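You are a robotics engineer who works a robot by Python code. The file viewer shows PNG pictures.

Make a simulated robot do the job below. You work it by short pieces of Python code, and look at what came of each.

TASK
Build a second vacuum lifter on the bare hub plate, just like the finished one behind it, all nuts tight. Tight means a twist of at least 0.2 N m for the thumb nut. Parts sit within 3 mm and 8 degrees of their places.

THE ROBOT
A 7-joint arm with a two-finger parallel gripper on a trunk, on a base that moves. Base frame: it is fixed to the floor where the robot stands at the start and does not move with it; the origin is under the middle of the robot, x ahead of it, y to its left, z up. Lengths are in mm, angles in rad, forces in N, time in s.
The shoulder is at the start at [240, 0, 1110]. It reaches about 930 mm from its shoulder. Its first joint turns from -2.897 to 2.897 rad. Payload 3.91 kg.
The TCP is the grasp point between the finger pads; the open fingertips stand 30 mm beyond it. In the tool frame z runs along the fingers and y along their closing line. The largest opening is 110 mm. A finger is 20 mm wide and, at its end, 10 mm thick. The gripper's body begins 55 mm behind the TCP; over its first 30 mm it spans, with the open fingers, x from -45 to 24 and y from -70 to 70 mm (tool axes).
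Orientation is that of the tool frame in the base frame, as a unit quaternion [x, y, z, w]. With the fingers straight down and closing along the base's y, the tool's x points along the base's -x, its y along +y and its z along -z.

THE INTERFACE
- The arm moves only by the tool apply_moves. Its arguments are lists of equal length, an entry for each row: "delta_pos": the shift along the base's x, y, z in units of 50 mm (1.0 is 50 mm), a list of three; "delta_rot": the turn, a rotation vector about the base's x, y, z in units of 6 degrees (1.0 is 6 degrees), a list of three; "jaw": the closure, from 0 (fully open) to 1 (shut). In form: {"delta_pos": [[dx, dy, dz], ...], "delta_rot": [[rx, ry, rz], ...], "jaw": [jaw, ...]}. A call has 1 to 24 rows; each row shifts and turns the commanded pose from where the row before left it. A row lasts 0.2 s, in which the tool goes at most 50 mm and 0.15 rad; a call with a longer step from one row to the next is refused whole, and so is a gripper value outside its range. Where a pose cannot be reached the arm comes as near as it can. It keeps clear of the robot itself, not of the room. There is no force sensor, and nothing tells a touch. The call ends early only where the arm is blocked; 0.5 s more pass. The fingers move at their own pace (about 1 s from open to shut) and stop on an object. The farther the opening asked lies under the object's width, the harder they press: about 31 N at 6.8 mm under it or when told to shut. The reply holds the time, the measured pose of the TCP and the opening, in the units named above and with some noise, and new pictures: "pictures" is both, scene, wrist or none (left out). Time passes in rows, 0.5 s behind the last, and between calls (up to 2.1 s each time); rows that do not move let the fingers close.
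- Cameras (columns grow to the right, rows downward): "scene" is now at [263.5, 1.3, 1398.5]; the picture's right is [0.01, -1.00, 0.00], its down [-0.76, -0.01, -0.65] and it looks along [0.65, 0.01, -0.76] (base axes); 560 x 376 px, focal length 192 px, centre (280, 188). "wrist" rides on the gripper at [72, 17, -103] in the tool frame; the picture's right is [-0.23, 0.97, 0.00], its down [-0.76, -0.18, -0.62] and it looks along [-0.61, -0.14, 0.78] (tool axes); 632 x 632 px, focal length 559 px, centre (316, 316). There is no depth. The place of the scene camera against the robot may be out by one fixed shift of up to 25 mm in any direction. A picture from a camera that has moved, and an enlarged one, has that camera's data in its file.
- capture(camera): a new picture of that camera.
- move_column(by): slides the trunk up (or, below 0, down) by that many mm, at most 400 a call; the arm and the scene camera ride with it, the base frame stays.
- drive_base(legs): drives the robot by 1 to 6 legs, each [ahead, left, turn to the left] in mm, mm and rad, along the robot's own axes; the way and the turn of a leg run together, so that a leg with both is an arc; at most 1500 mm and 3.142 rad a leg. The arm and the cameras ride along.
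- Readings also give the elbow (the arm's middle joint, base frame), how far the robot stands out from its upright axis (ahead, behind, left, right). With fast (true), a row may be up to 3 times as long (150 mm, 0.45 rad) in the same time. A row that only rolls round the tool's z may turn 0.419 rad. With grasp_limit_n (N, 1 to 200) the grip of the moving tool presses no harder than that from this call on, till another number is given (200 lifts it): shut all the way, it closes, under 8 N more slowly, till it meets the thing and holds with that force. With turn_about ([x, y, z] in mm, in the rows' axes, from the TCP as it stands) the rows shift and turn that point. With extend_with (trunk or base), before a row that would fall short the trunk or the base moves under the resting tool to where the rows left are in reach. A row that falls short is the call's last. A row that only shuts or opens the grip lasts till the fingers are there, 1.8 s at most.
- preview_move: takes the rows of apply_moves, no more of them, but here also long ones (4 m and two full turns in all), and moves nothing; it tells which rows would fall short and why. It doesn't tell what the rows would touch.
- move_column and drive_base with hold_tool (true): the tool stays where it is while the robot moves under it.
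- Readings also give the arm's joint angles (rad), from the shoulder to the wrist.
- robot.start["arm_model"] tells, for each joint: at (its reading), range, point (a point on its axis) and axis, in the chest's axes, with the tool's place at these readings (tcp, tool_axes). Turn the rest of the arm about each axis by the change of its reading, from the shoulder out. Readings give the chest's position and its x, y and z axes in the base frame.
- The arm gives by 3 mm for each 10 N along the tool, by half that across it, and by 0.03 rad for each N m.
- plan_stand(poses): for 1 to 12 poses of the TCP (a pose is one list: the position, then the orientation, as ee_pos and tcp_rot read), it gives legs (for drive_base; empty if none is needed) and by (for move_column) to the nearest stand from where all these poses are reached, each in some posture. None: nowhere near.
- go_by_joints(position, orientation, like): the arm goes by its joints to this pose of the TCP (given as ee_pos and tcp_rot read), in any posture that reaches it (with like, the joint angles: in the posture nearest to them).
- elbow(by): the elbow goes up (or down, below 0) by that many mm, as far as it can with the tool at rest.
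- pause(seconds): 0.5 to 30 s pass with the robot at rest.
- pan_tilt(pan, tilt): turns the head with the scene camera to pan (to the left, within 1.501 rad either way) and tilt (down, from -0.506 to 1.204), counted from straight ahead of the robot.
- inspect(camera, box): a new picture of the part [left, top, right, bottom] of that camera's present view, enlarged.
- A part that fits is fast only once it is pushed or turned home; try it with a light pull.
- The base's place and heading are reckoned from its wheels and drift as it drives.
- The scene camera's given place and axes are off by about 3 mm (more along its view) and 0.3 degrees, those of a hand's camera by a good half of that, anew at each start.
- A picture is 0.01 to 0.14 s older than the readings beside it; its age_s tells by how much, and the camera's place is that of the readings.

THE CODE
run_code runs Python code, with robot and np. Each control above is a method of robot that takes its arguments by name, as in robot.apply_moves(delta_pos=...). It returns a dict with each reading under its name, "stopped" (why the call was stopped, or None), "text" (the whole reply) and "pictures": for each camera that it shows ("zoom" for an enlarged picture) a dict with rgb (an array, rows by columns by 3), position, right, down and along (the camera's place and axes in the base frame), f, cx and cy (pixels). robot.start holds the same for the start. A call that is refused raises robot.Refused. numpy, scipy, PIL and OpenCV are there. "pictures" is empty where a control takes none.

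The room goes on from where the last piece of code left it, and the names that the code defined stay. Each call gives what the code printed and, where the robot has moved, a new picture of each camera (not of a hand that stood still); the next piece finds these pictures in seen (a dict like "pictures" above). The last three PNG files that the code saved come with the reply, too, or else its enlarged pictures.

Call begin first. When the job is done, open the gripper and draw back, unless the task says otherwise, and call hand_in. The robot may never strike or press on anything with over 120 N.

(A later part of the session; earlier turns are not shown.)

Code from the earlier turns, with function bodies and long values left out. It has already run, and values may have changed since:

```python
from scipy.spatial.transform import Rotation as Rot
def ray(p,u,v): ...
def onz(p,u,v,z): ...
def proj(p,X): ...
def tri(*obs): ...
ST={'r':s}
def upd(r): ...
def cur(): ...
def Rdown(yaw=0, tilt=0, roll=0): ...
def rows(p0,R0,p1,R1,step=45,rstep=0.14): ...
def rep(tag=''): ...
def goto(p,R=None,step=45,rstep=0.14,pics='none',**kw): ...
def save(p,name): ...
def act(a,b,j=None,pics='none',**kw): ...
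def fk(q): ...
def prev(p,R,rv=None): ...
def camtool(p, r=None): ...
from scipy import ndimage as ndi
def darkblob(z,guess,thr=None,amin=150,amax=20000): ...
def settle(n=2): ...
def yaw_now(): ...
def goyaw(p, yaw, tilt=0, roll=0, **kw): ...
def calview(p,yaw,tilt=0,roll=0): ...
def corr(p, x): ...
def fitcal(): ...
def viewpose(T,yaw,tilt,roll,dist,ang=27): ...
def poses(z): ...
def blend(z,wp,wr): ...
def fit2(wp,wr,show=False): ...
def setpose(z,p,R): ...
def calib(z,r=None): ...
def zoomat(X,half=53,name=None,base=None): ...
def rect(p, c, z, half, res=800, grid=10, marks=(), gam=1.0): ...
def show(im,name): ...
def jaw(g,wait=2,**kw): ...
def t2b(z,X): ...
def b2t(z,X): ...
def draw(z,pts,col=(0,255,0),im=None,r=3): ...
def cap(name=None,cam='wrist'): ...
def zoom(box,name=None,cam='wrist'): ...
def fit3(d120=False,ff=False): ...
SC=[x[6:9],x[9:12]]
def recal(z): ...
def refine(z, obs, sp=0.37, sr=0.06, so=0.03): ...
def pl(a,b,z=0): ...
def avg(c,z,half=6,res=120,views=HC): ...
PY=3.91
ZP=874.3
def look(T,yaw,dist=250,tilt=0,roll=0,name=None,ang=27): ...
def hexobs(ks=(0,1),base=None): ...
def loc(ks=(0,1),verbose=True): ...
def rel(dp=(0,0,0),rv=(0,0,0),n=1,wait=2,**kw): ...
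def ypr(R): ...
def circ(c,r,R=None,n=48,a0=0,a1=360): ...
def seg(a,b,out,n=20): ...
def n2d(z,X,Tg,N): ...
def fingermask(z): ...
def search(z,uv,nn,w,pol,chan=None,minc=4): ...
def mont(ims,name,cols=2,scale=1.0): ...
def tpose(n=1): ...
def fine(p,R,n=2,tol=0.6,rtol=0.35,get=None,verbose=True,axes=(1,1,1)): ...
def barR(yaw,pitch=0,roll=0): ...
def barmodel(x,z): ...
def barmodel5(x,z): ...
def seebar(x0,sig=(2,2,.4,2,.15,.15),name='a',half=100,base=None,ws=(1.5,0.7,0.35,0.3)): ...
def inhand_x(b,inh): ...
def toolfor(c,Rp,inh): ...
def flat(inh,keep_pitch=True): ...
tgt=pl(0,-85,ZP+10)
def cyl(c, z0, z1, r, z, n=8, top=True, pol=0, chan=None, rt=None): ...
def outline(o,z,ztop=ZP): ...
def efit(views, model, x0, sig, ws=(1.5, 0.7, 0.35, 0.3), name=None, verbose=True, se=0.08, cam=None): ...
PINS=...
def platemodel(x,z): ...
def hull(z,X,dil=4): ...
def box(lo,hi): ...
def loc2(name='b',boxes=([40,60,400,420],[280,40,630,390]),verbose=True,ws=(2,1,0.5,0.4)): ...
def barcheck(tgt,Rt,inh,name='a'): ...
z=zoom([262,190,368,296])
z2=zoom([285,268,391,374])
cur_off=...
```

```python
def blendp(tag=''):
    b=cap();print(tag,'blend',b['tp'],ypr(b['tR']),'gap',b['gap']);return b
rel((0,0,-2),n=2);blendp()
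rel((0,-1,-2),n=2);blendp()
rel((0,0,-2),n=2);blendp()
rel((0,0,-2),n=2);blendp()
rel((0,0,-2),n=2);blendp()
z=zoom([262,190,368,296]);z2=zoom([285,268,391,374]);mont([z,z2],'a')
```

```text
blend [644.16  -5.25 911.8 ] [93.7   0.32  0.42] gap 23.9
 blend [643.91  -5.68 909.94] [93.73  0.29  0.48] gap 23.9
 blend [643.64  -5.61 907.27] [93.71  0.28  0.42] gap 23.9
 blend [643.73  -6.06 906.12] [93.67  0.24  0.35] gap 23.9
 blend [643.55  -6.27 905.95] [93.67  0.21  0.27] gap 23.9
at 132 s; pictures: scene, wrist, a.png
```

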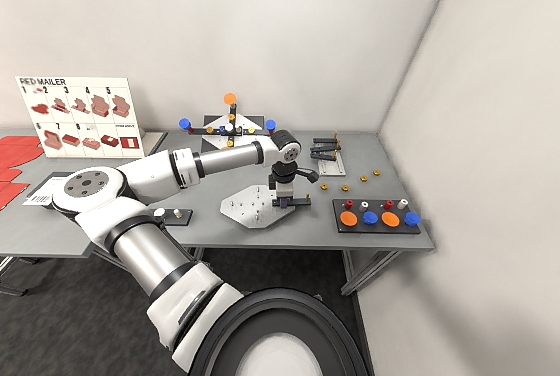

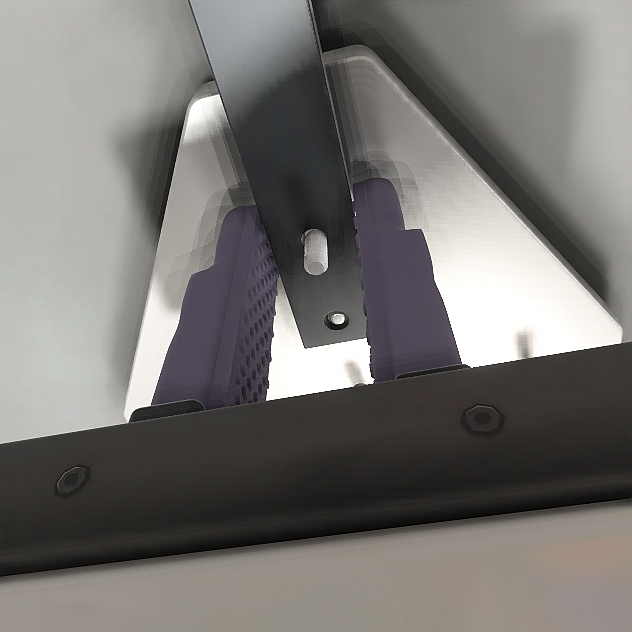

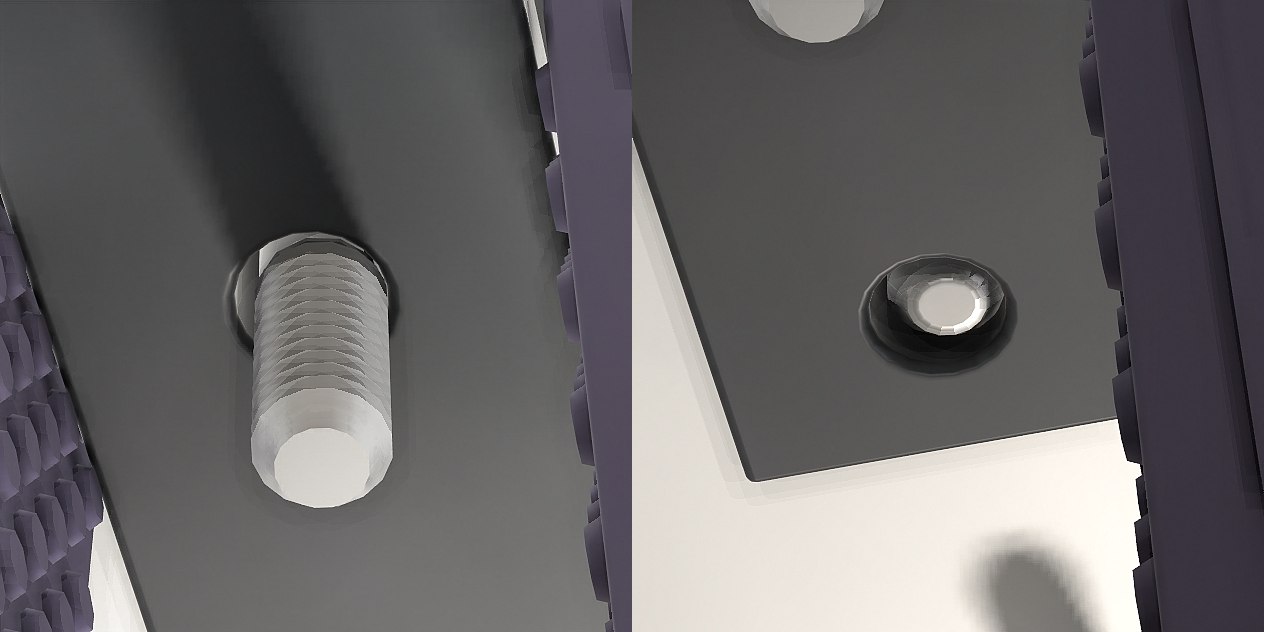

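```python
rel((0,0,2));print(jaw(36,3));rel((0,0,40),n=3)
goto([640,15,965]);settle()
b=loc()
x_,_=seebar(np.r_[tgt,PY+270,0,0],sig=(1,1,1,1,2,1),half=110,base=b)
print(x_[:3]-tgt)
```

```text
35.7
screw 0 rejected None 1631.8830650225327
loc n=1 [640.6   15.47 965.53] [93.56  0.22  0.1 ] corr [ 0.22 -0.02  0.05 -0.   -0.01 -0.  ]
fit [643.78  -4.82 883.32 273.56  -1.14   0.39] n 153 inl 115 med 0.036
in tool [20.14 -2.06 82.28] [-0.   -0.93  0.49]
[ 0.27  0.79 -0.98]
at 137 s; pictures: scene, wrist, a.png
```

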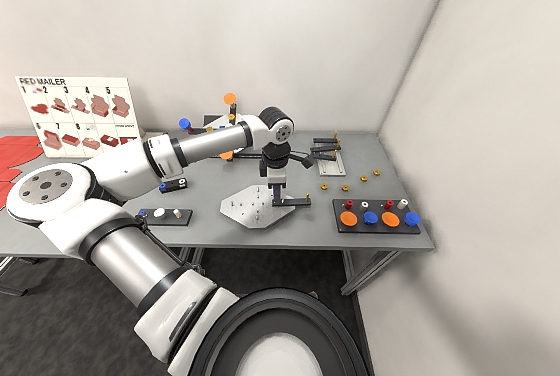

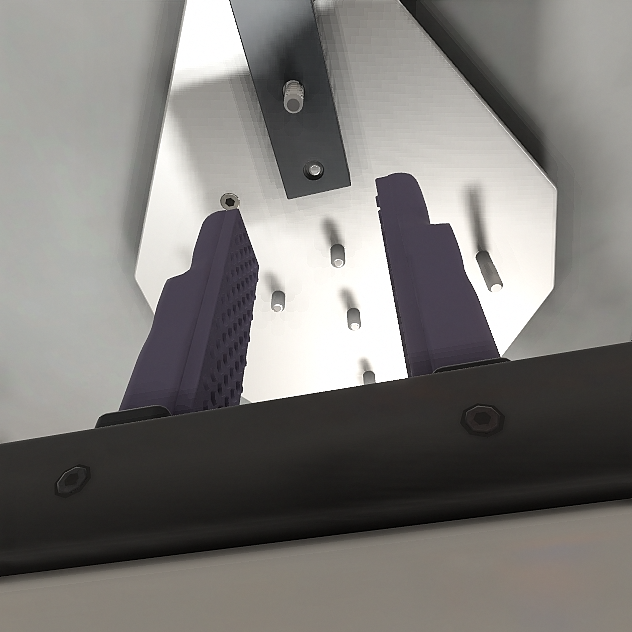

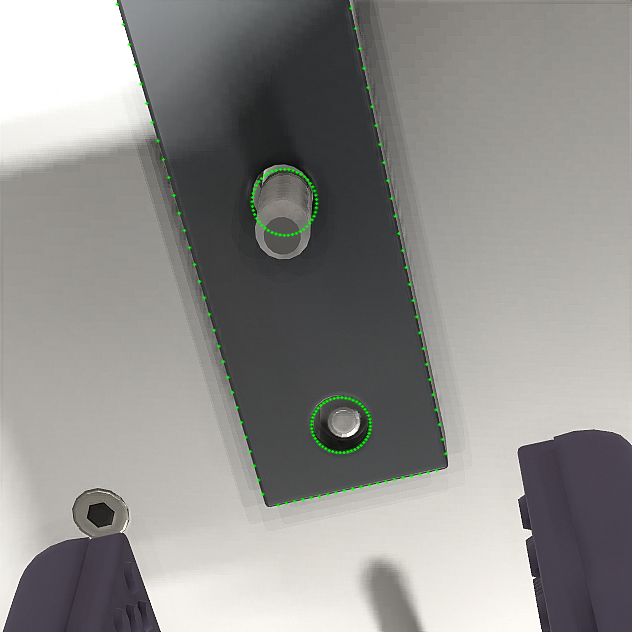

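```python
def approach_bar(x0,depth=21.9):
    x0=np.array(x0,float);Rb=barR(*x0[3:6]);F=Rot.from_euler('x',180,degrees=True)
    Rg=Rb*F.inv();up=Rb.apply([0,0,1])
    yaw=(x0[3]-180)%360
    p,_=cur();goto([p[0],p[1],max(p[2],1000)])
    goyaw([x0[0],x0[1],1000],yaw);jaw(36,0)
    goto(x0[:3]+up*65,Rg);settle()
    x1,_=seebar(x0,sig=(2,2,.4,2,.15 if x0[4]==0 else 1,.15 if x0[4]==0 else 1),half=100)
    Rb=barR(*x1[3:6]);Rg=Rb*F.inv();up=Rb.apply([0,0,1])
    goto(x1[:3]+up*36,Rg,step=20);settle()
    x2,_=seebar(x1,sig=(2,2,.4,2,.15 if x0[4]==0 else 1,.15 if x0[4]==0 else 1),half=125)
    def get():
        b=cap();xx,ih=seebar(x2,sig=(2,2,.4,2,.15 if x0[4]==0 else .5,.15 if x0[4]==0 else .5),half=135,base=b);ST['ih']=ih
        Rn=barR(*x2[3:6])*ih[1].inv();return setpose(b,x2[:3]-Rn.apply(ih[0]),Rn)
    b=fine(x2[:3]+up*depth,Rg,n=3,get=get)
    return ST['ih']
ST['held']=[]
inh=approach_bar([922.26,-158.0,892.0,280.2,0,0]);rep()
```

```text
fit [ 921.63 -157.85  892.15  280.04    0.11   -0.06] n 165 inl 142 med 0.031
in tool [-0.15  0.79 66.58] [-0.02  0.19 -0.03]
fit [ 921.27 -158.14  892.14  280.09    0.16   -0.16] n 172 inl 148 med 0.038
in tool [-0.35  1.25 36.77] [ 0.01  0.19 -0.11]
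fit [ 921.26 -158.15  892.15  280.09    0.16   -0.22] n 174 inl 152 med 0.036
in tool [-0.33  1.25 36.76] [ 0.    0.19 -0.17]
fit [ 922.04 -158.37  891.5   280.13    0.13   -0.26] n 175 inl 150 med 0.036
in tool [-0.3   1.23 21.11] [-0.02  0.17 -0.21]
fit [ 922.09 -157.8   891.79  280.09    0.16   -0.25] n 175 inl 151 med 0.036
in tool [-0.36 -0.48 22.7 ] [-0.03  0.18 -0.21]
fit [ 922.04 -157.97  892.17  280.13    0.17   -0.23] n 175 inl 149 med 0.033
in tool [-0.34 -0.4  21.69] [-0.02  0.22 -0.19]
fine: left [0.38 0.35 0.21] [ 0.16  0.13 -0.07] after 3
 t 144.0 p [ 921.5 -158.6  914.4] ypr [100.14   0.07   0.09] gap 35.7 q [-0.12  1.63  1.69  0.71  1.45  1.54  0.81] elb [597.9, 9.6, 1124.9]
at 144 s; pictures: scene, wrist, a.png
```

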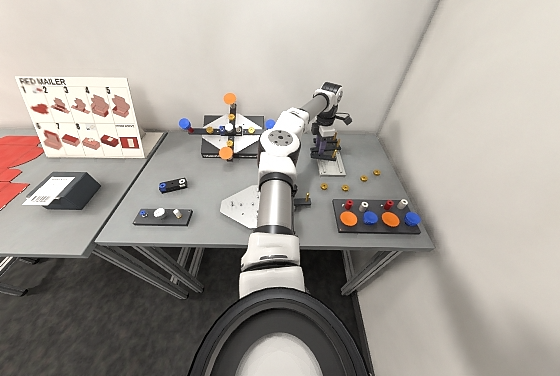

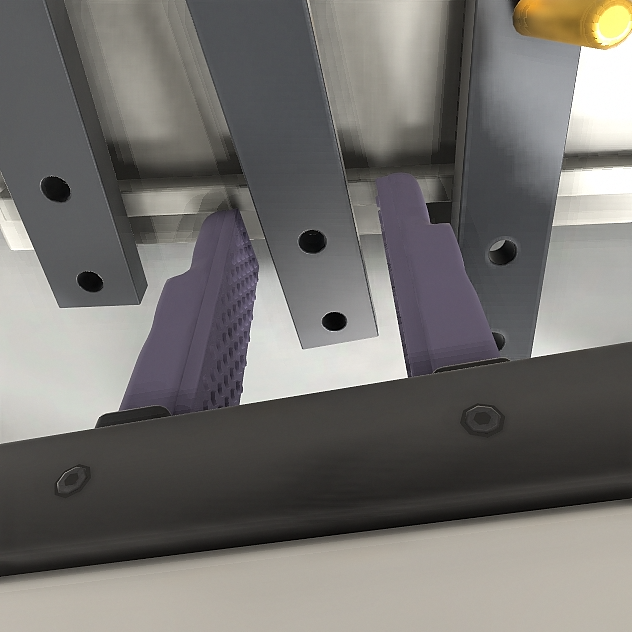

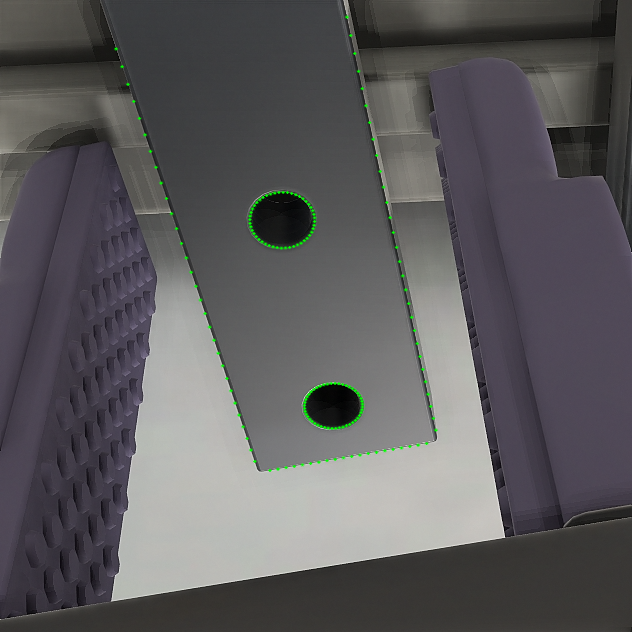

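```python
def grab_bar(inh):
    print('gap',jaw(0,3))
    b=cap();up=-b['tR'].apply([0,0,1])
    rel(up*10,n=2);rel((0,0,50),n=3)
    b=cap();x_,ih=seebar(inhand_x(b,inh),sig=(1,1,.5,1,1,.3),half=135,base=b)
    return flat(ih)
inh=grab_bar(inh)
def visible_screws(p,R):
    # screws that a camera at this tool pose would see clear of the fingers and the held part
    z=setpose(dict(f=559.,cx=316,cy=316,rgb=np.zeros((632,632,3),'u1')),np.array(p,float),R);g=ST['r']['finger_gap']/2
    m=np.zeros((632,632),bool)
    for H in ST['held']+[box([-11,g,-55],[11,g+17,30]),box([-11,-g-17,-55],[11,-g,30])]: m|=hull(z,t2b(z,H),10)
    out=[]
    for k in range(2):
        u,v=proj(z,SC[k])
        if 15<u<617 and 15<v<420-u*0.155 and not m[int(v),int(u)]: out.append(k)
    return out
def find_view(p,R,minup=0):
    best=None
    for dz in (minup,minup+10,minup+25):
        for dx in range(-40,41,10):
            for dy in range(-40,41,10):
                c=np.linalg.norm([dx,dy,dz*0.5])
                if best and c-25>best[0]: continue
                ks=visible_screws(np.array(p)+[dx,dy,dz],R)
                if ks:
                    c=c-25*(len(ks)-1)
                    if best is None or c<best[0]: best=(c,np.array([dx,dy,dz]),ks)
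    return best
ST['held']=[inh[0]+inh[1].apply(box([-37,-12,-10],[90,12,0]))]
tgt=pl(0,85,ZP+10);Rt=barR(PY+90)
p,R=toolfor(tgt,Rt,inh);print(p,ypr(R))
fv=find_view(p+[0,0,30],R);print(fv)
q_,_=cur();goto([q_[0],q_[1],1010]);goto([640,60,1010],step=35);goyaw([640,100,1010],ypr(R)[0]%360)
goto(p+[0,0,60]+fv[1],R,step=30);goto(p+[0,0,30]+fv[1],R,step=20);settle()
b=fine(p+[0,0,30]+fv[1],R,n=3,get=lambda:loc(fv[2]));rep()
```

```text
gap 23.5
fit [ 920.47 -157.75  952.26  -79.53    0.12   -0.44] n 138 inl 111 med 0.043
in tool [-0.22  0.18 21.62] [ 0.29  0.12 -0.39]
[631.73 164.16 905.92] [-86.38   0.12  -0.  ]
(np.float64(28.284271247461902), array([ 20, -20,   0]), [0])
loc n=1 [652.74 144.36 937.06] [-86.6    0.06   0.08] corr [-0.02 -0.19  0.12 -0.01  0.    0.  ]
loc n=1 [651.85 144.6  936.86] [-86.62   0.09   0.17] corr [-0.1   0.22 -0.09  0.01  0.   -0.01]
loc n=1 [651.83 144.54 935.15] [-86.55   0.04   0.11] corr [-0.19 -0.78  0.53 -0.03  0.02  0.02]
loc n=1 [651.32 144.37 936.09] [-86.62   0.07   0.16] corr [ 0.53 -0.18 -0.11 -0.   -0.02  0.01]
fine: left [ 0.41 -0.21 -0.18] [0.04 0.16 0.24] after 3
 t 160.4 p [649.8 144.5 936.1] ypr [-86.6    0.08   0.08] gap 23.5 q [-1.36  1.79  1.62  2.04  1.4   1.43 -2.29] elb [347.1, 336.6, 1186.6]
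at 160 s; pictures: scene, wrist, a.png
```

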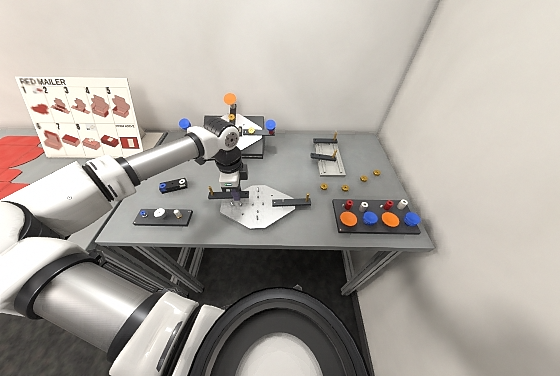

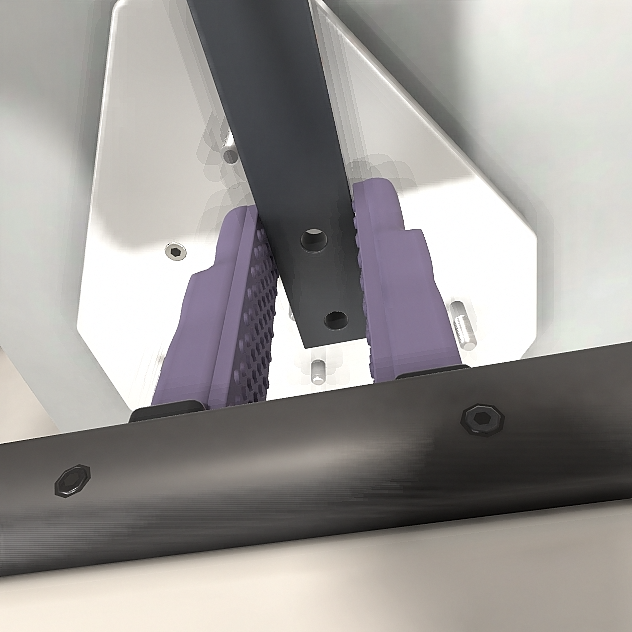

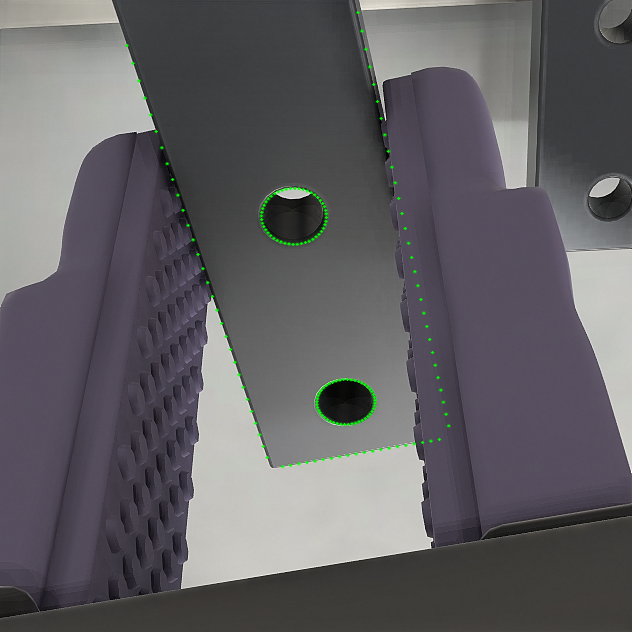

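```python
def pinmodel(c,zt,z,stud,q=None):
    rf,hc=(2.05,1.5) if stud else (1.6,1.5)
    if q is not None: rf,hc=q
    v=(z['position']-c)[:2];a=np.degrees(np.arctan2(v[1],v[0]))
    m=cyl(c,(ZP+1.5 if not stud else zt-11),zt-hc-0.3,2.97,z,8,top=False,pol=0)
    m.append((circ(np.array([c[0],c[1],zt]),rf,None,24),0,None))
    return m
b=loc([0]);zs=[]
for i in (8,6,5):
    a_,b_,zt=PINS[i];z=zoomat(pl(a_,b_,zt-4),base=b);setpose(z,b['tp'],b['tR']);zs.append(z)
    z['ov']=draw(z,np.vstack([it[0][0] for it in pinmodel(pl(a_,b_),zt,z,i>5)]),r=1)
z=zoomat(SC[0],base=b);setpose(z,b['tp'],b['tR'])
mont([z_['ov'] for z_ in zs]+[draw(z,circ(SC[0],3.9)[0],r=1)],'a')
```

```text
loc n=1 [651.32 144.38 936.09] [-86.62   0.07   0.16] corr [ 0.52 -0.18 -0.11 -0.   -0.02  0.01]
at 160 s; pictures: a.png
```

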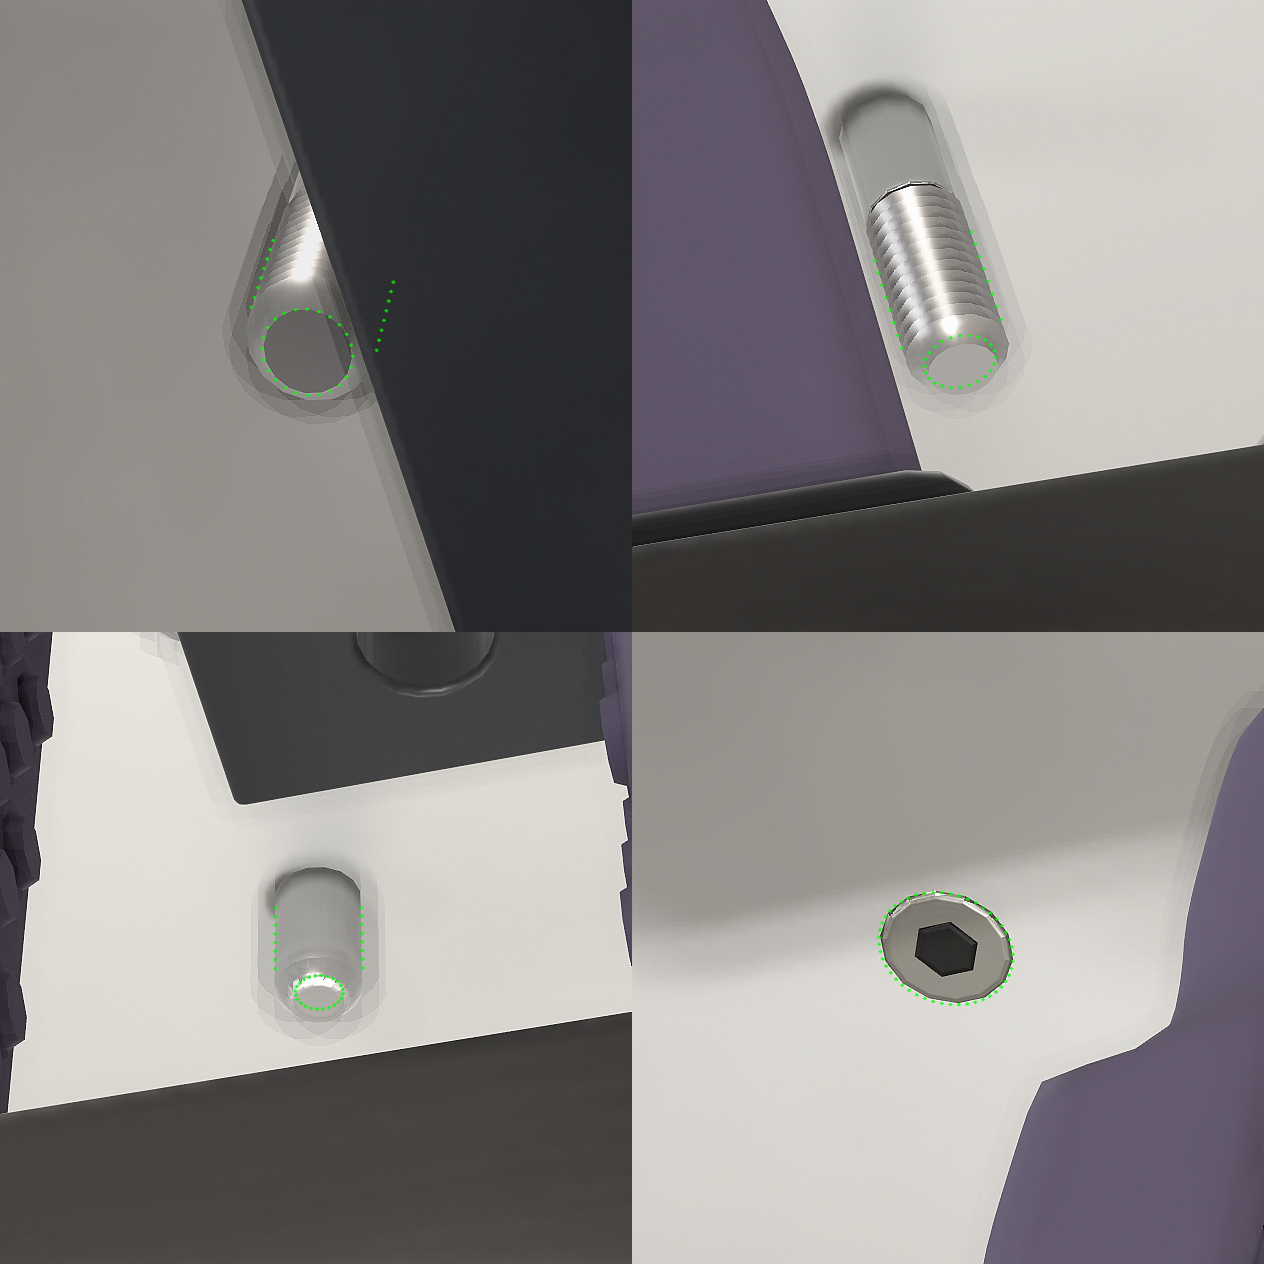

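```python
ZP=874.6
PINS=[(a,b_,zt+0.35) for a,b_,zt in PINS]
def tl(dp,n=None,wait=2):
    dp=np.array(dp,float)
    return rel(dp,n=n or int(max(1,np.ceil(np.linalg.norm(dp)/12))),wait=wait)
tl((-20,20,0));blendp();tl((0,0,-4));blendp();tl((0,0,-6),3);blendp();tl((0,0,-7),3);b=blendp()
def holeview(b,inh):
    c=t2b(b,inh[0]);z=zoomat(c,base=b);Rb=b['tR']*inh[1]
    im=draw(z,circ(c,3.68,Rb,24)[0],r=1);im=draw(z,circ(c,2.05,Rb,16)[0],(255,0,0),im,r=1)
    return im
show(holeview(b,inh),'a')
```

```text
blend [630.71 164.42 936.13] [-86.63   0.03   0.24] gap 23.5
 blend [631.91 164.43 931.65] [-86.54   0.09   0.09] gap 23.5
 blend [631.2  163.88 925.78] [-86.58   0.06   0.16] gap 23.5
 blend [631.28 163.65 918.39] [-86.64   0.06   0.15] gap 23.5
at 165 s; pictures: scene, wrist, a.png
```

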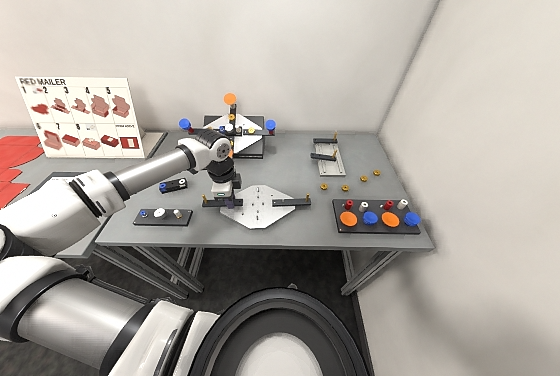

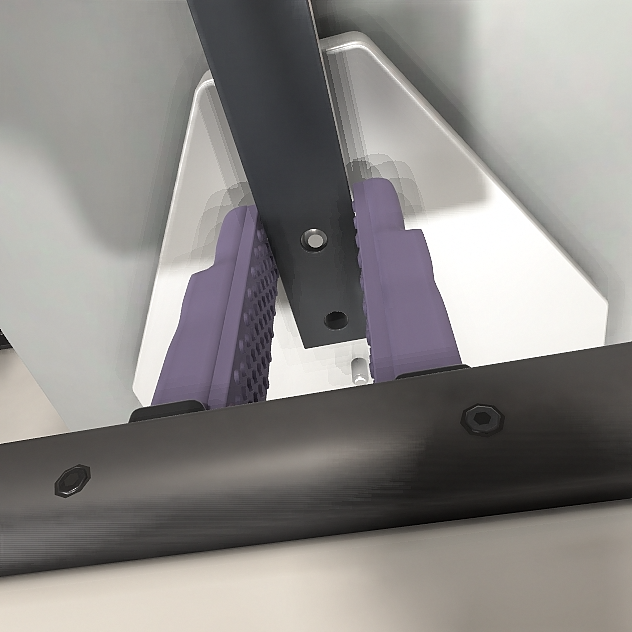

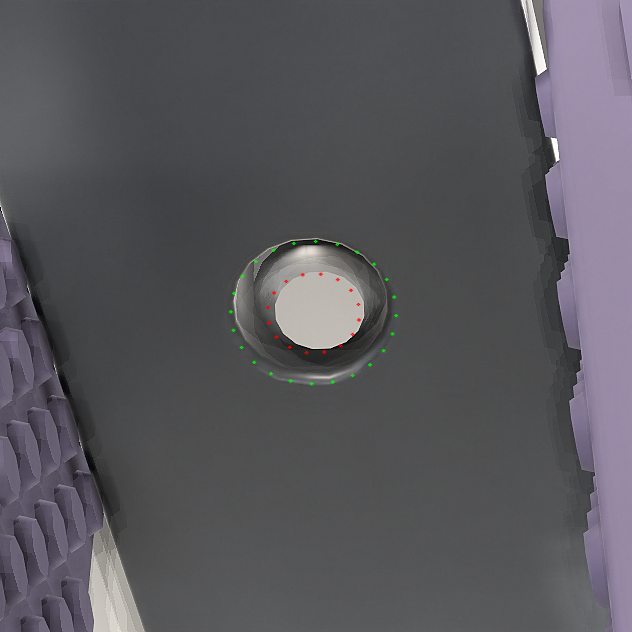

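```python
tl((0,0,-4),2);blendp();tl((0,0,-3),3);b=blendp();show(holeview(b,inh),'a')
```

```text
blend [631.16 164.8  914.72] [-86.59   0.1    0.1 ] gap 23.5
 blend [631.66 164.4  911.7 ] [-86.62   0.08   0.12] gap 23.5
at 167 s; pictures: scene, wrist, a.png
```

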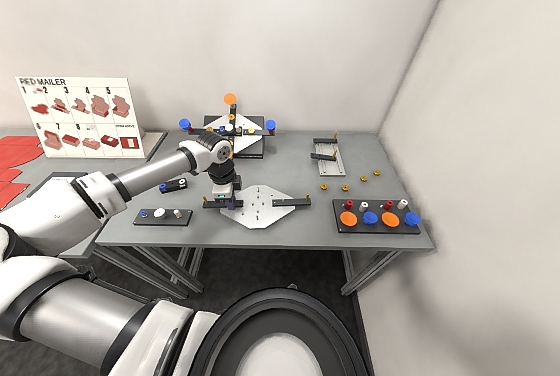

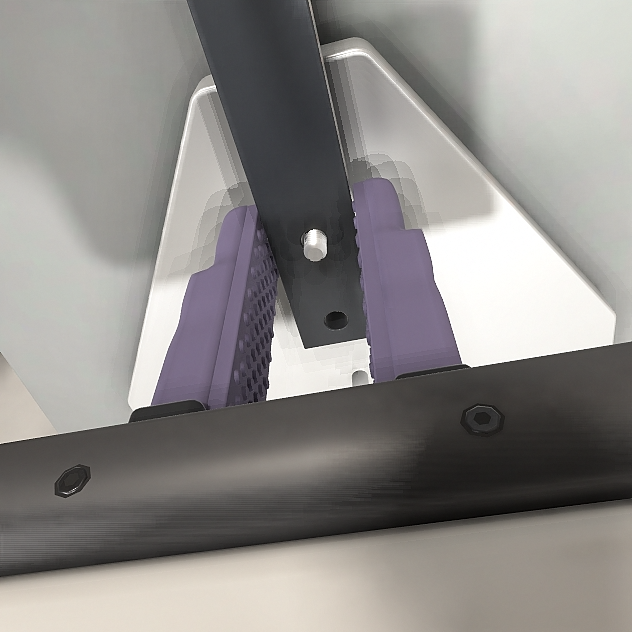

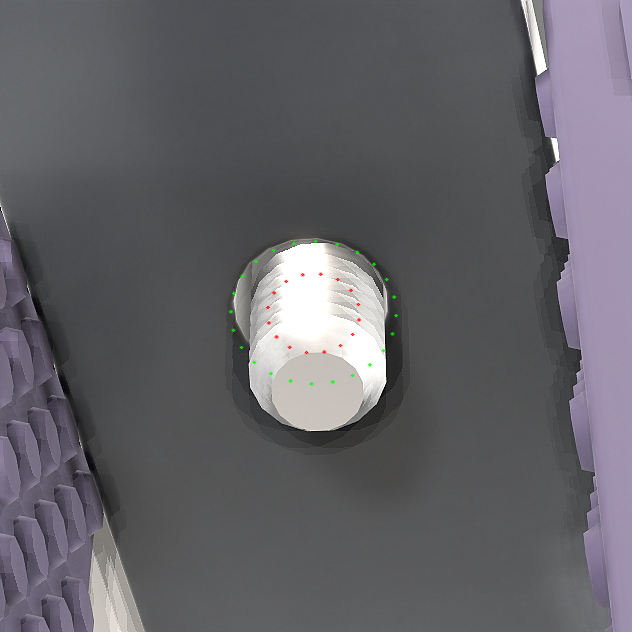

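```python
tl((0,0,-5),3);blendp();tl((0,0,-3),3);b=blendp();show(holeview(b,inh),'a')
tl((0,0,2));print(jaw(36,3));tl((0,0,45));ST['held']=[]
print(robot.plan_stand(poses=[[984.6,-176.4,914]+list(Rdown(90).as_quat()),[984.6,-176.4,990]+list(Rdown(90).as_quat())])['text'])
```

```text
blend [631.81 164.72 906.99] [-86.6    0.08   0.14] gap 23.5
 blend [631.93 164.77 905.49] [-86.6    0.01   0.11] gap 23.5
35.5
legs: [[225.0, 0.0, 0.0]]
by: 0.0
at 172 s; pictures: scene, wrist, a.png
```

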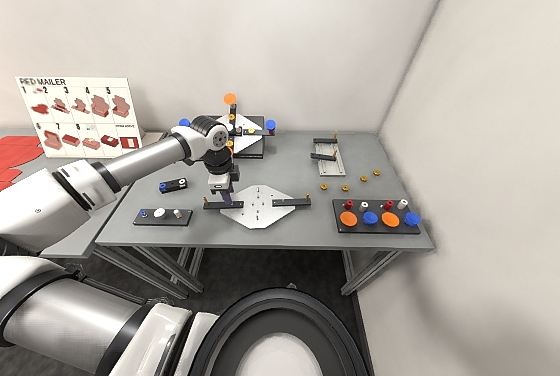

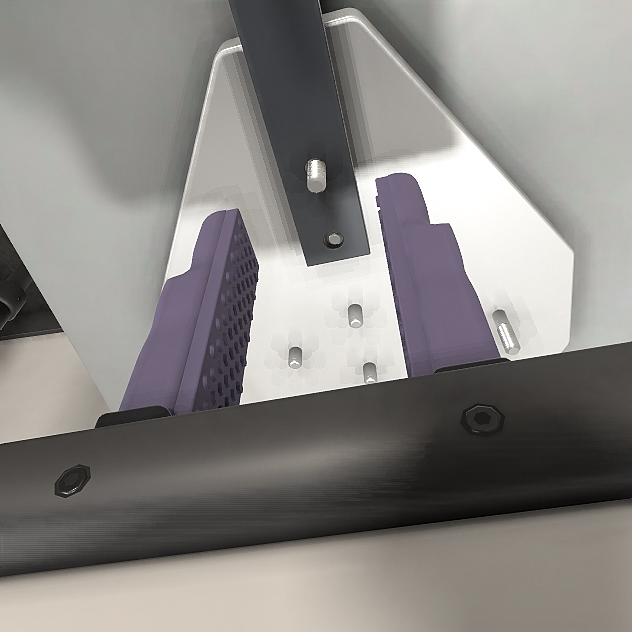

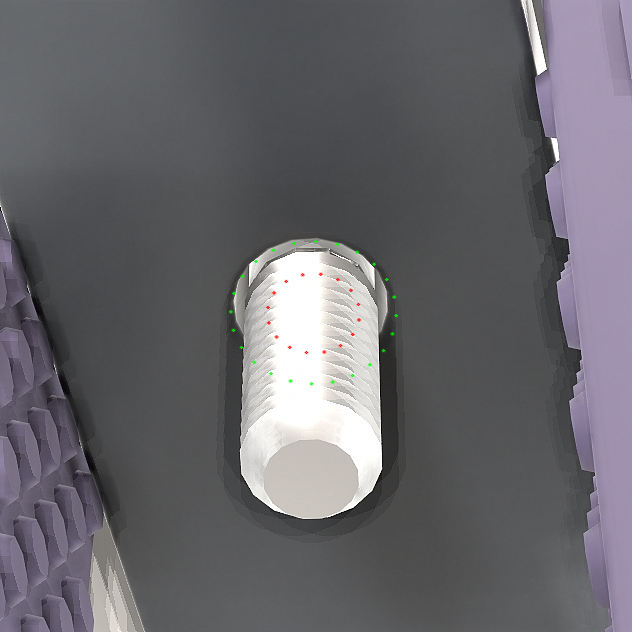

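```python
goto([640,120,1010]);goyaw([660,40,1010],90)
inh=approach_bar([871.85,-153.89,895.3,270,9.2,0]);rep()
```

```text
fit [ 871.95 -154.19  894.86  270.15    9.09   -0.15] n 167 inl 116 med 0.039
in tool [ 0.65  2.63 65.5 ] [ 0.17 -0.04 -0.34]
fit [ 871.83 -154.66  894.64  270.17    9.2    -0.43] n 162 inl 135 med 0.038
in tool [ 2.01 -0.13 35.16] [ 0.18  0.08 -0.65]
fit [ 871.83 -154.62  894.63  270.18    9.13   -0.25] n 162 inl 137 med 0.037
in tool [ 1.97 -0.13 35.18] [ 0.19  0.01 -0.47]
fit [ 872.2  -154.64  894.5   270.18    9.18   -0.65] n 170 inl 142 med 0.035
in tool [-0.27 -0.04 22.4 ] [ 0.18  0.09 -0.88]
fit [ 871.3  -154.36  894.66  270.15    9.24   -0.64] n 167 inl 142 med 0.035
in tool [-0.94 -0.36 22.54] [0.02 0.13 0.01]
fit [ 872.09 -153.67  894.61  270.12    9.27   -0.67] n 167 inl 140 med 0.036
in tool [ 0.35 -0.35 22.36] [-0.01  0.08  0.  ]
fine: left [ 0.23 -0.26 -0.51] [-0.03 -0.28 -0.08] after 3
 t 186.0 p [ 872.4 -156.5  918.1] ypr [90.19 -9.25  0.64] gap 35.5 q [-0.22  1.63  1.66  1.03  1.57  1.65  0.77] elb [596.9, 44.1, 1133.1]
at 186 s; pictures: scene, wrist, a.png
```

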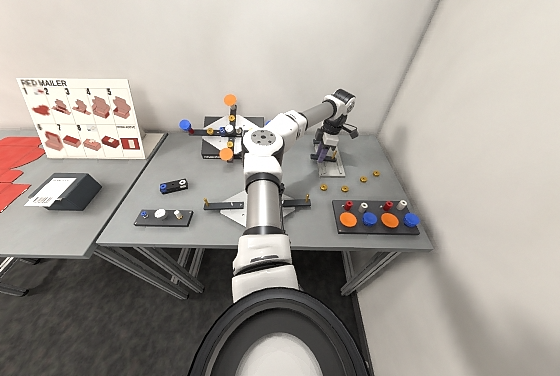

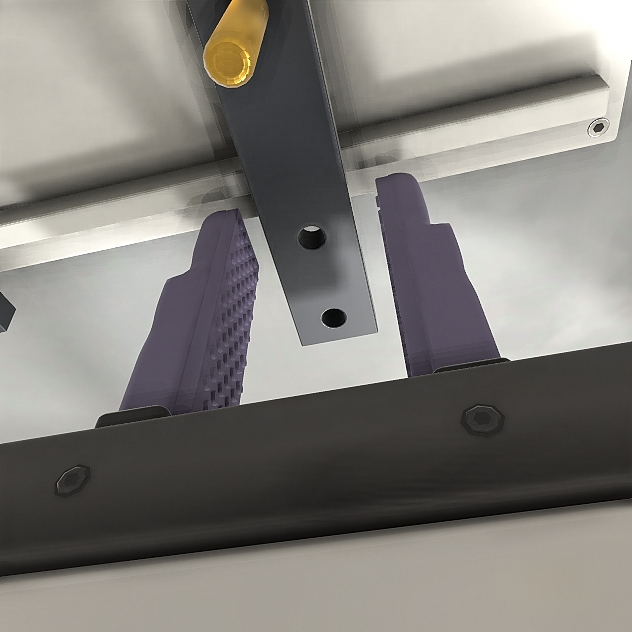

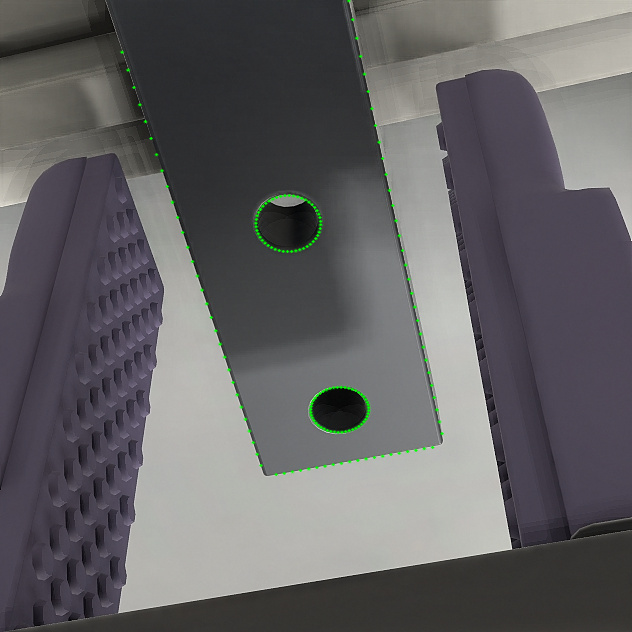

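```python
def occl(z):
    g=ST['r']['finger_gap']/2;m=np.zeros(z['rgb'].shape[:2],bool)
    for H in ST['held']+[box([-10.5,g,-55],[10.5,g+11,30]),box([-12,g,-55],[12,g+17,12]),box([-10.5,-g-11,-55],[10.5,-g,30]),box([-12,-g-17,-55],[12,-g,12])]: m|=hull(z,t2b(z,H),1)
    for H in ST.get('world',[]): m|=hull(z,H,1)
    return m
ST['feat']={}
for i in (6,7,8,9): ST['feat']['s%d'%i]=(pl(*PINS[i]),'stud')
def featfit(z,X,kind):
    if kind=='stud':
        def model(x,z):
            c=np.array([x[0],x[1],X[2]])
            return cyl(c,X[2]-10,X[2]-2,2.97,z,10,top=False)+[(circ(c,2.0,None,32),0,None)]
    elif kind=='brass':
        def model(x,z):
            c=np.array([x[0],x[1],X[2]])
            return cyl(c,X[2]-14,X[2]-2.5,BR['r'],z,12,top=False,chan=[1,0,-1],pol=-1)+[(circ(c,BR['rf'],None,32),0,None)]
    x=efit([z],model,X[:2],[1.5,1.5],ws=(1.2,0.6,0.3,0.2),verbose=False,se=0.1)
    return np.array([x[0],x[1],X[2]]),ST['inl']/max(1,ST['npts']),ST['npts']
def loc3(name='b',verbose=True,maxn=4,so=0.07):
    b=cap();m=ndi.binary_dilation(occl(b),iterations=9);obs=[];ims=[];used=[]
    def vis(X):
        u,v=proj(b,X);return 14<u<618 and 14<v<422-u*0.155 and not m[int(v),int(u)] and (X-b['position'])@b['along']>50
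    ks=[k for k in ST.get('screws',(0,1)) if vis(SC[k])]
    if ks:
        _,obs=hexobs(ks,b);ims+=[draw(z,[X]) for z,X,c in obs];used+=['screw']*len(obs)
    for n,(X,kind) in ST['feat'].items():
        if len(obs)>=maxn or not vis(X): continue
        z=zoomat(X,base=b);fingermask(z);z['fm']=z['fm']|ndi.binary_dilation(occl(z),iterations=4)
        Xf,q,npts=featfit(z,X,kind);ims.append(ST['ims'][0])
        if q>0.55 and npts>25 and np.linalg.norm(Xf-X)<2.5: obs.append((z,X,proj(z,Xf)));used.append(n)
        else: print('rej',n,q,npts)
    p0,R0=b['tp'],b['tR'];d=np.zeros(6);rs=[]
    if obs:
        p,R,d=refine(b,obs,so=so);setpose(b,p,R)
        for z,X,c in obs:
            q=setpose(dict(z),p,R);rs.append(float(np.round(np.linalg.norm(proj(q,X)-c)/q['f']*np.linalg.norm(X-q['position']),2)))
    b['nobs']=len(obs)
    if ims and name: mont(ims,name,cols=4,scale=0.5)
    if verbose: print('loc3',used,rs,b['tp'],ypr(b['tR']),'corr',d[:3])
    return b
inh=grab_bar(inh)
ST['held']=[inh[0]+inh[1].apply(box([-37,-12,-10],[68,12,0])),inh[0]+inh[1].apply(box([51,-4,0],[59,4,39]))]
tgt=pl(-58,0,ZP+10);Rt=barR(PY+180)
p,R=toolfor(tgt,Rt,inh);print(p,ypr(R))
q_,_=cur();goto([q_[0],q_[1],1010],Rdown(90));goyaw([600,60,1010],ypr(R)[0],step=35)
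goto(p+[0,0,50],R,step=30);settle()
b=fine(p+[0,0,30],R,n=3,get=loc3);rep()
x_,ih=seebar(inhand_x(b,inh),sig=(1,1,.5,1,1,.3),half=135,base=b);print(x_[:3]-tgt)
```

```text
gap 23.7
fit [ 872.58 -155.24  953.89  -89.56    8.94   -0.7 ] n 137 inl 106 med 0.029
in tool [ 0.32  0.2  22.45] [ 0.34 -0.17 -0.14]
[580.1   75.06 907.05] [ 3.57 -0.17  0.  ]
loc3 ['screw', 's8'] [0.05, 0.04] [580.31  75.22 957.19] [ 3.48 -0.18 -0.02] corr [ 0.33  0.2  -0.15]
loc3 ['screw', 's8'] [0.02, 0.01] [580.82  75.59 936.6 ] [ 3.48 -0.18 -0.01] corr [ 0.59 -0.26  0.23]
loc3 ['screw', 's8'] [0.06, 0.02] [579.75  75.54 937.55] [ 3.45 -0.12  0.02] corr [0.86 0.35 0.43]
fine: left [ 0.36 -0.48 -0.5 ] [-0.01 -0.06  0.12] after 2
 t 196.1 p [579.4  75.6 937. ] ypr [ 3.55 -0.23 -0.01] gap 23.7 q [-1.39  1.6   1.49  2.33  1.49  1.61  2.13] elb [344.3, 348.5, 1126.5]
fit [ 580.01   75.68  914.68 -176.34   -0.43    0.09] n 123 inl 84 med 0.052
in tool [-0.23  0.12 22.88] [ 0.21 -0.54  0.11]
[ 0.17  0.44 30.08]
at 196 s; pictures: scene, wrist, b.png, a.png
```

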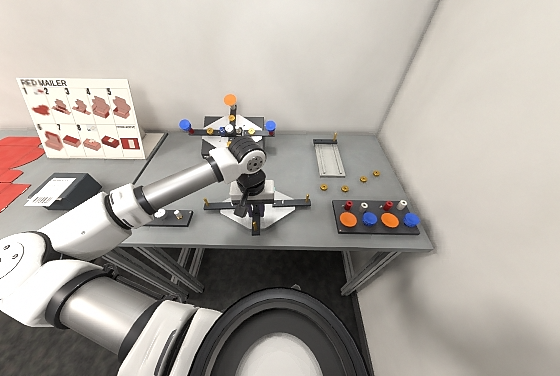

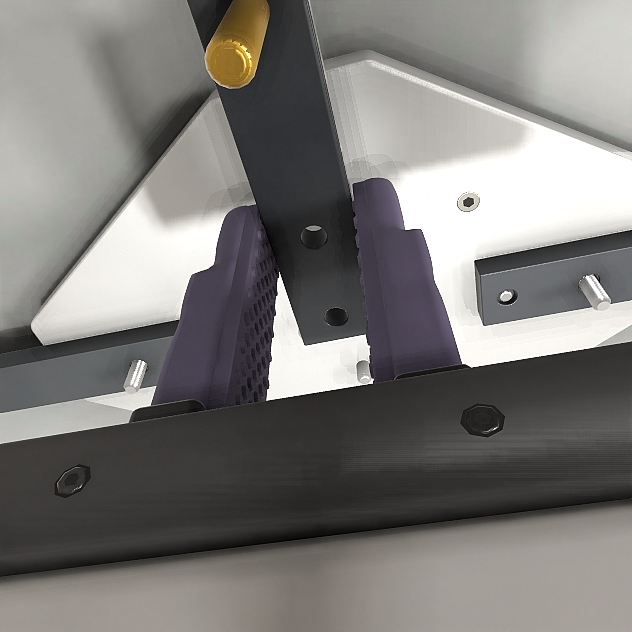

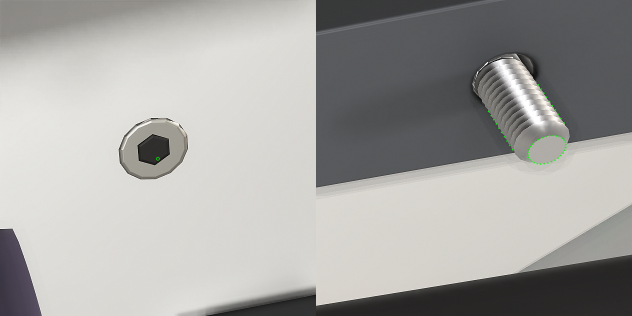

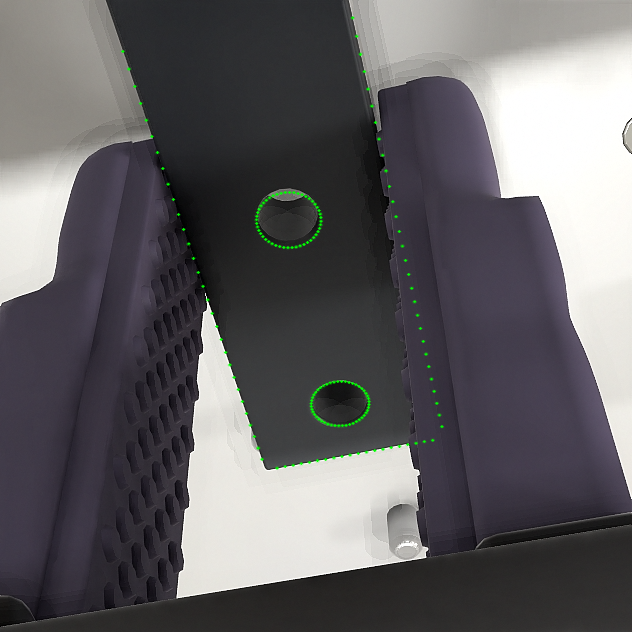

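```python
tl((0,0,-6));blendp();tl((0,0,-6),3);blendp();tl((0,0,-6),3);b=blendp();i1=holeview(b,inh)
tl((0,0,-3),3);blendp();tl((0,0,-3),3);b=blendp();mont([i1,holeview(b,inh)],'a')
```

```text
blend [578.89  75.3  931.13] [ 3.5  -0.13 -0.03] gap 23.7
 blend [579.24  75.3  925.67] [ 3.47 -0.13  0.01] gap 23.7
 blend [579.31  75.51 919.15] [ 3.5  -0.15 -0.  ] gap 23.7
 blend [579.16  76.36 916.3 ] [ 3.5  -0.15  0.03] gap 23.7
 blend [579.55  75.74 912.87] [ 3.47 -0.14  0.  ] gap 23.7
at 201 s; pictures: scene, wrist, a.png
```

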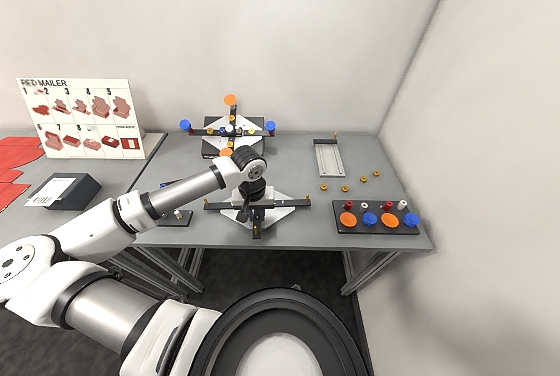

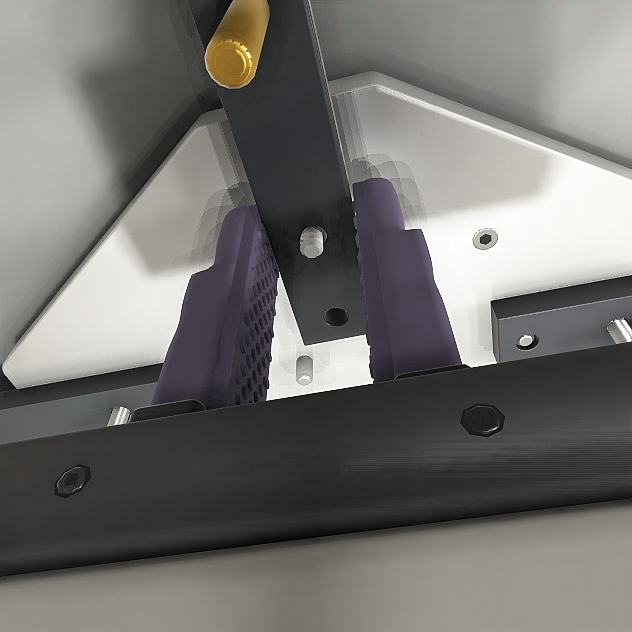

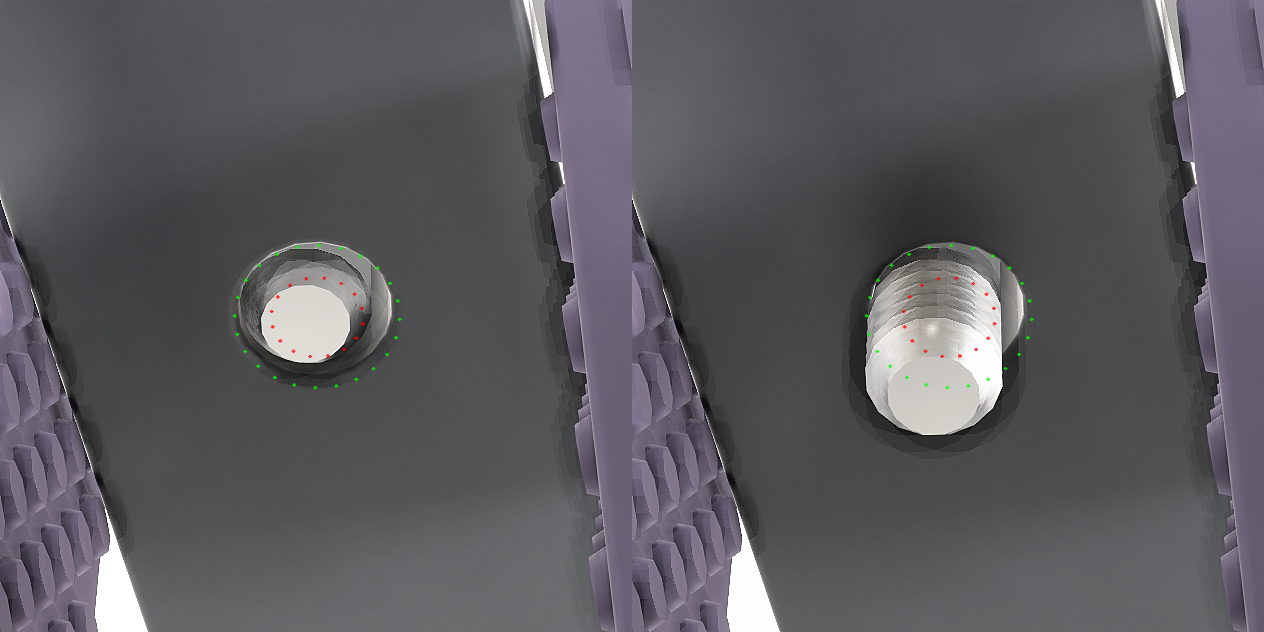

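```python
tl((0,0,-5),3);blendp();tl((0,0,-4),3);b=blendp();show(holeview(b,inh),'a')
tl((0,0,2));print(jaw(36,3));tl((0,0,50));ST['held']=[]
goto([640,40,1040]);goyaw([740,-120,1040],90);rep()
z=zoom([90,225,450,376],cam='scene');show(z['rgb'],'b')
```

```text
blend [579.49  75.54 908.23] [ 3.48 -0.18  0.03] gap 23.7
 blend [579.54  75.77 906.  ] [ 3.51 -0.24  0.13] gap 23.7
35.5
 t 210.9 p [ 742.4 -119.5 1041.4] ypr [90.33  0.48  0.49] gap 35.5 q [-0.64  1.89  1.51  1.67  1.23  1.59  0.52] elb [532.5, 177.6, 1227.1]
at 211 s; pictures: scene, wrist, a.png, b.png
```

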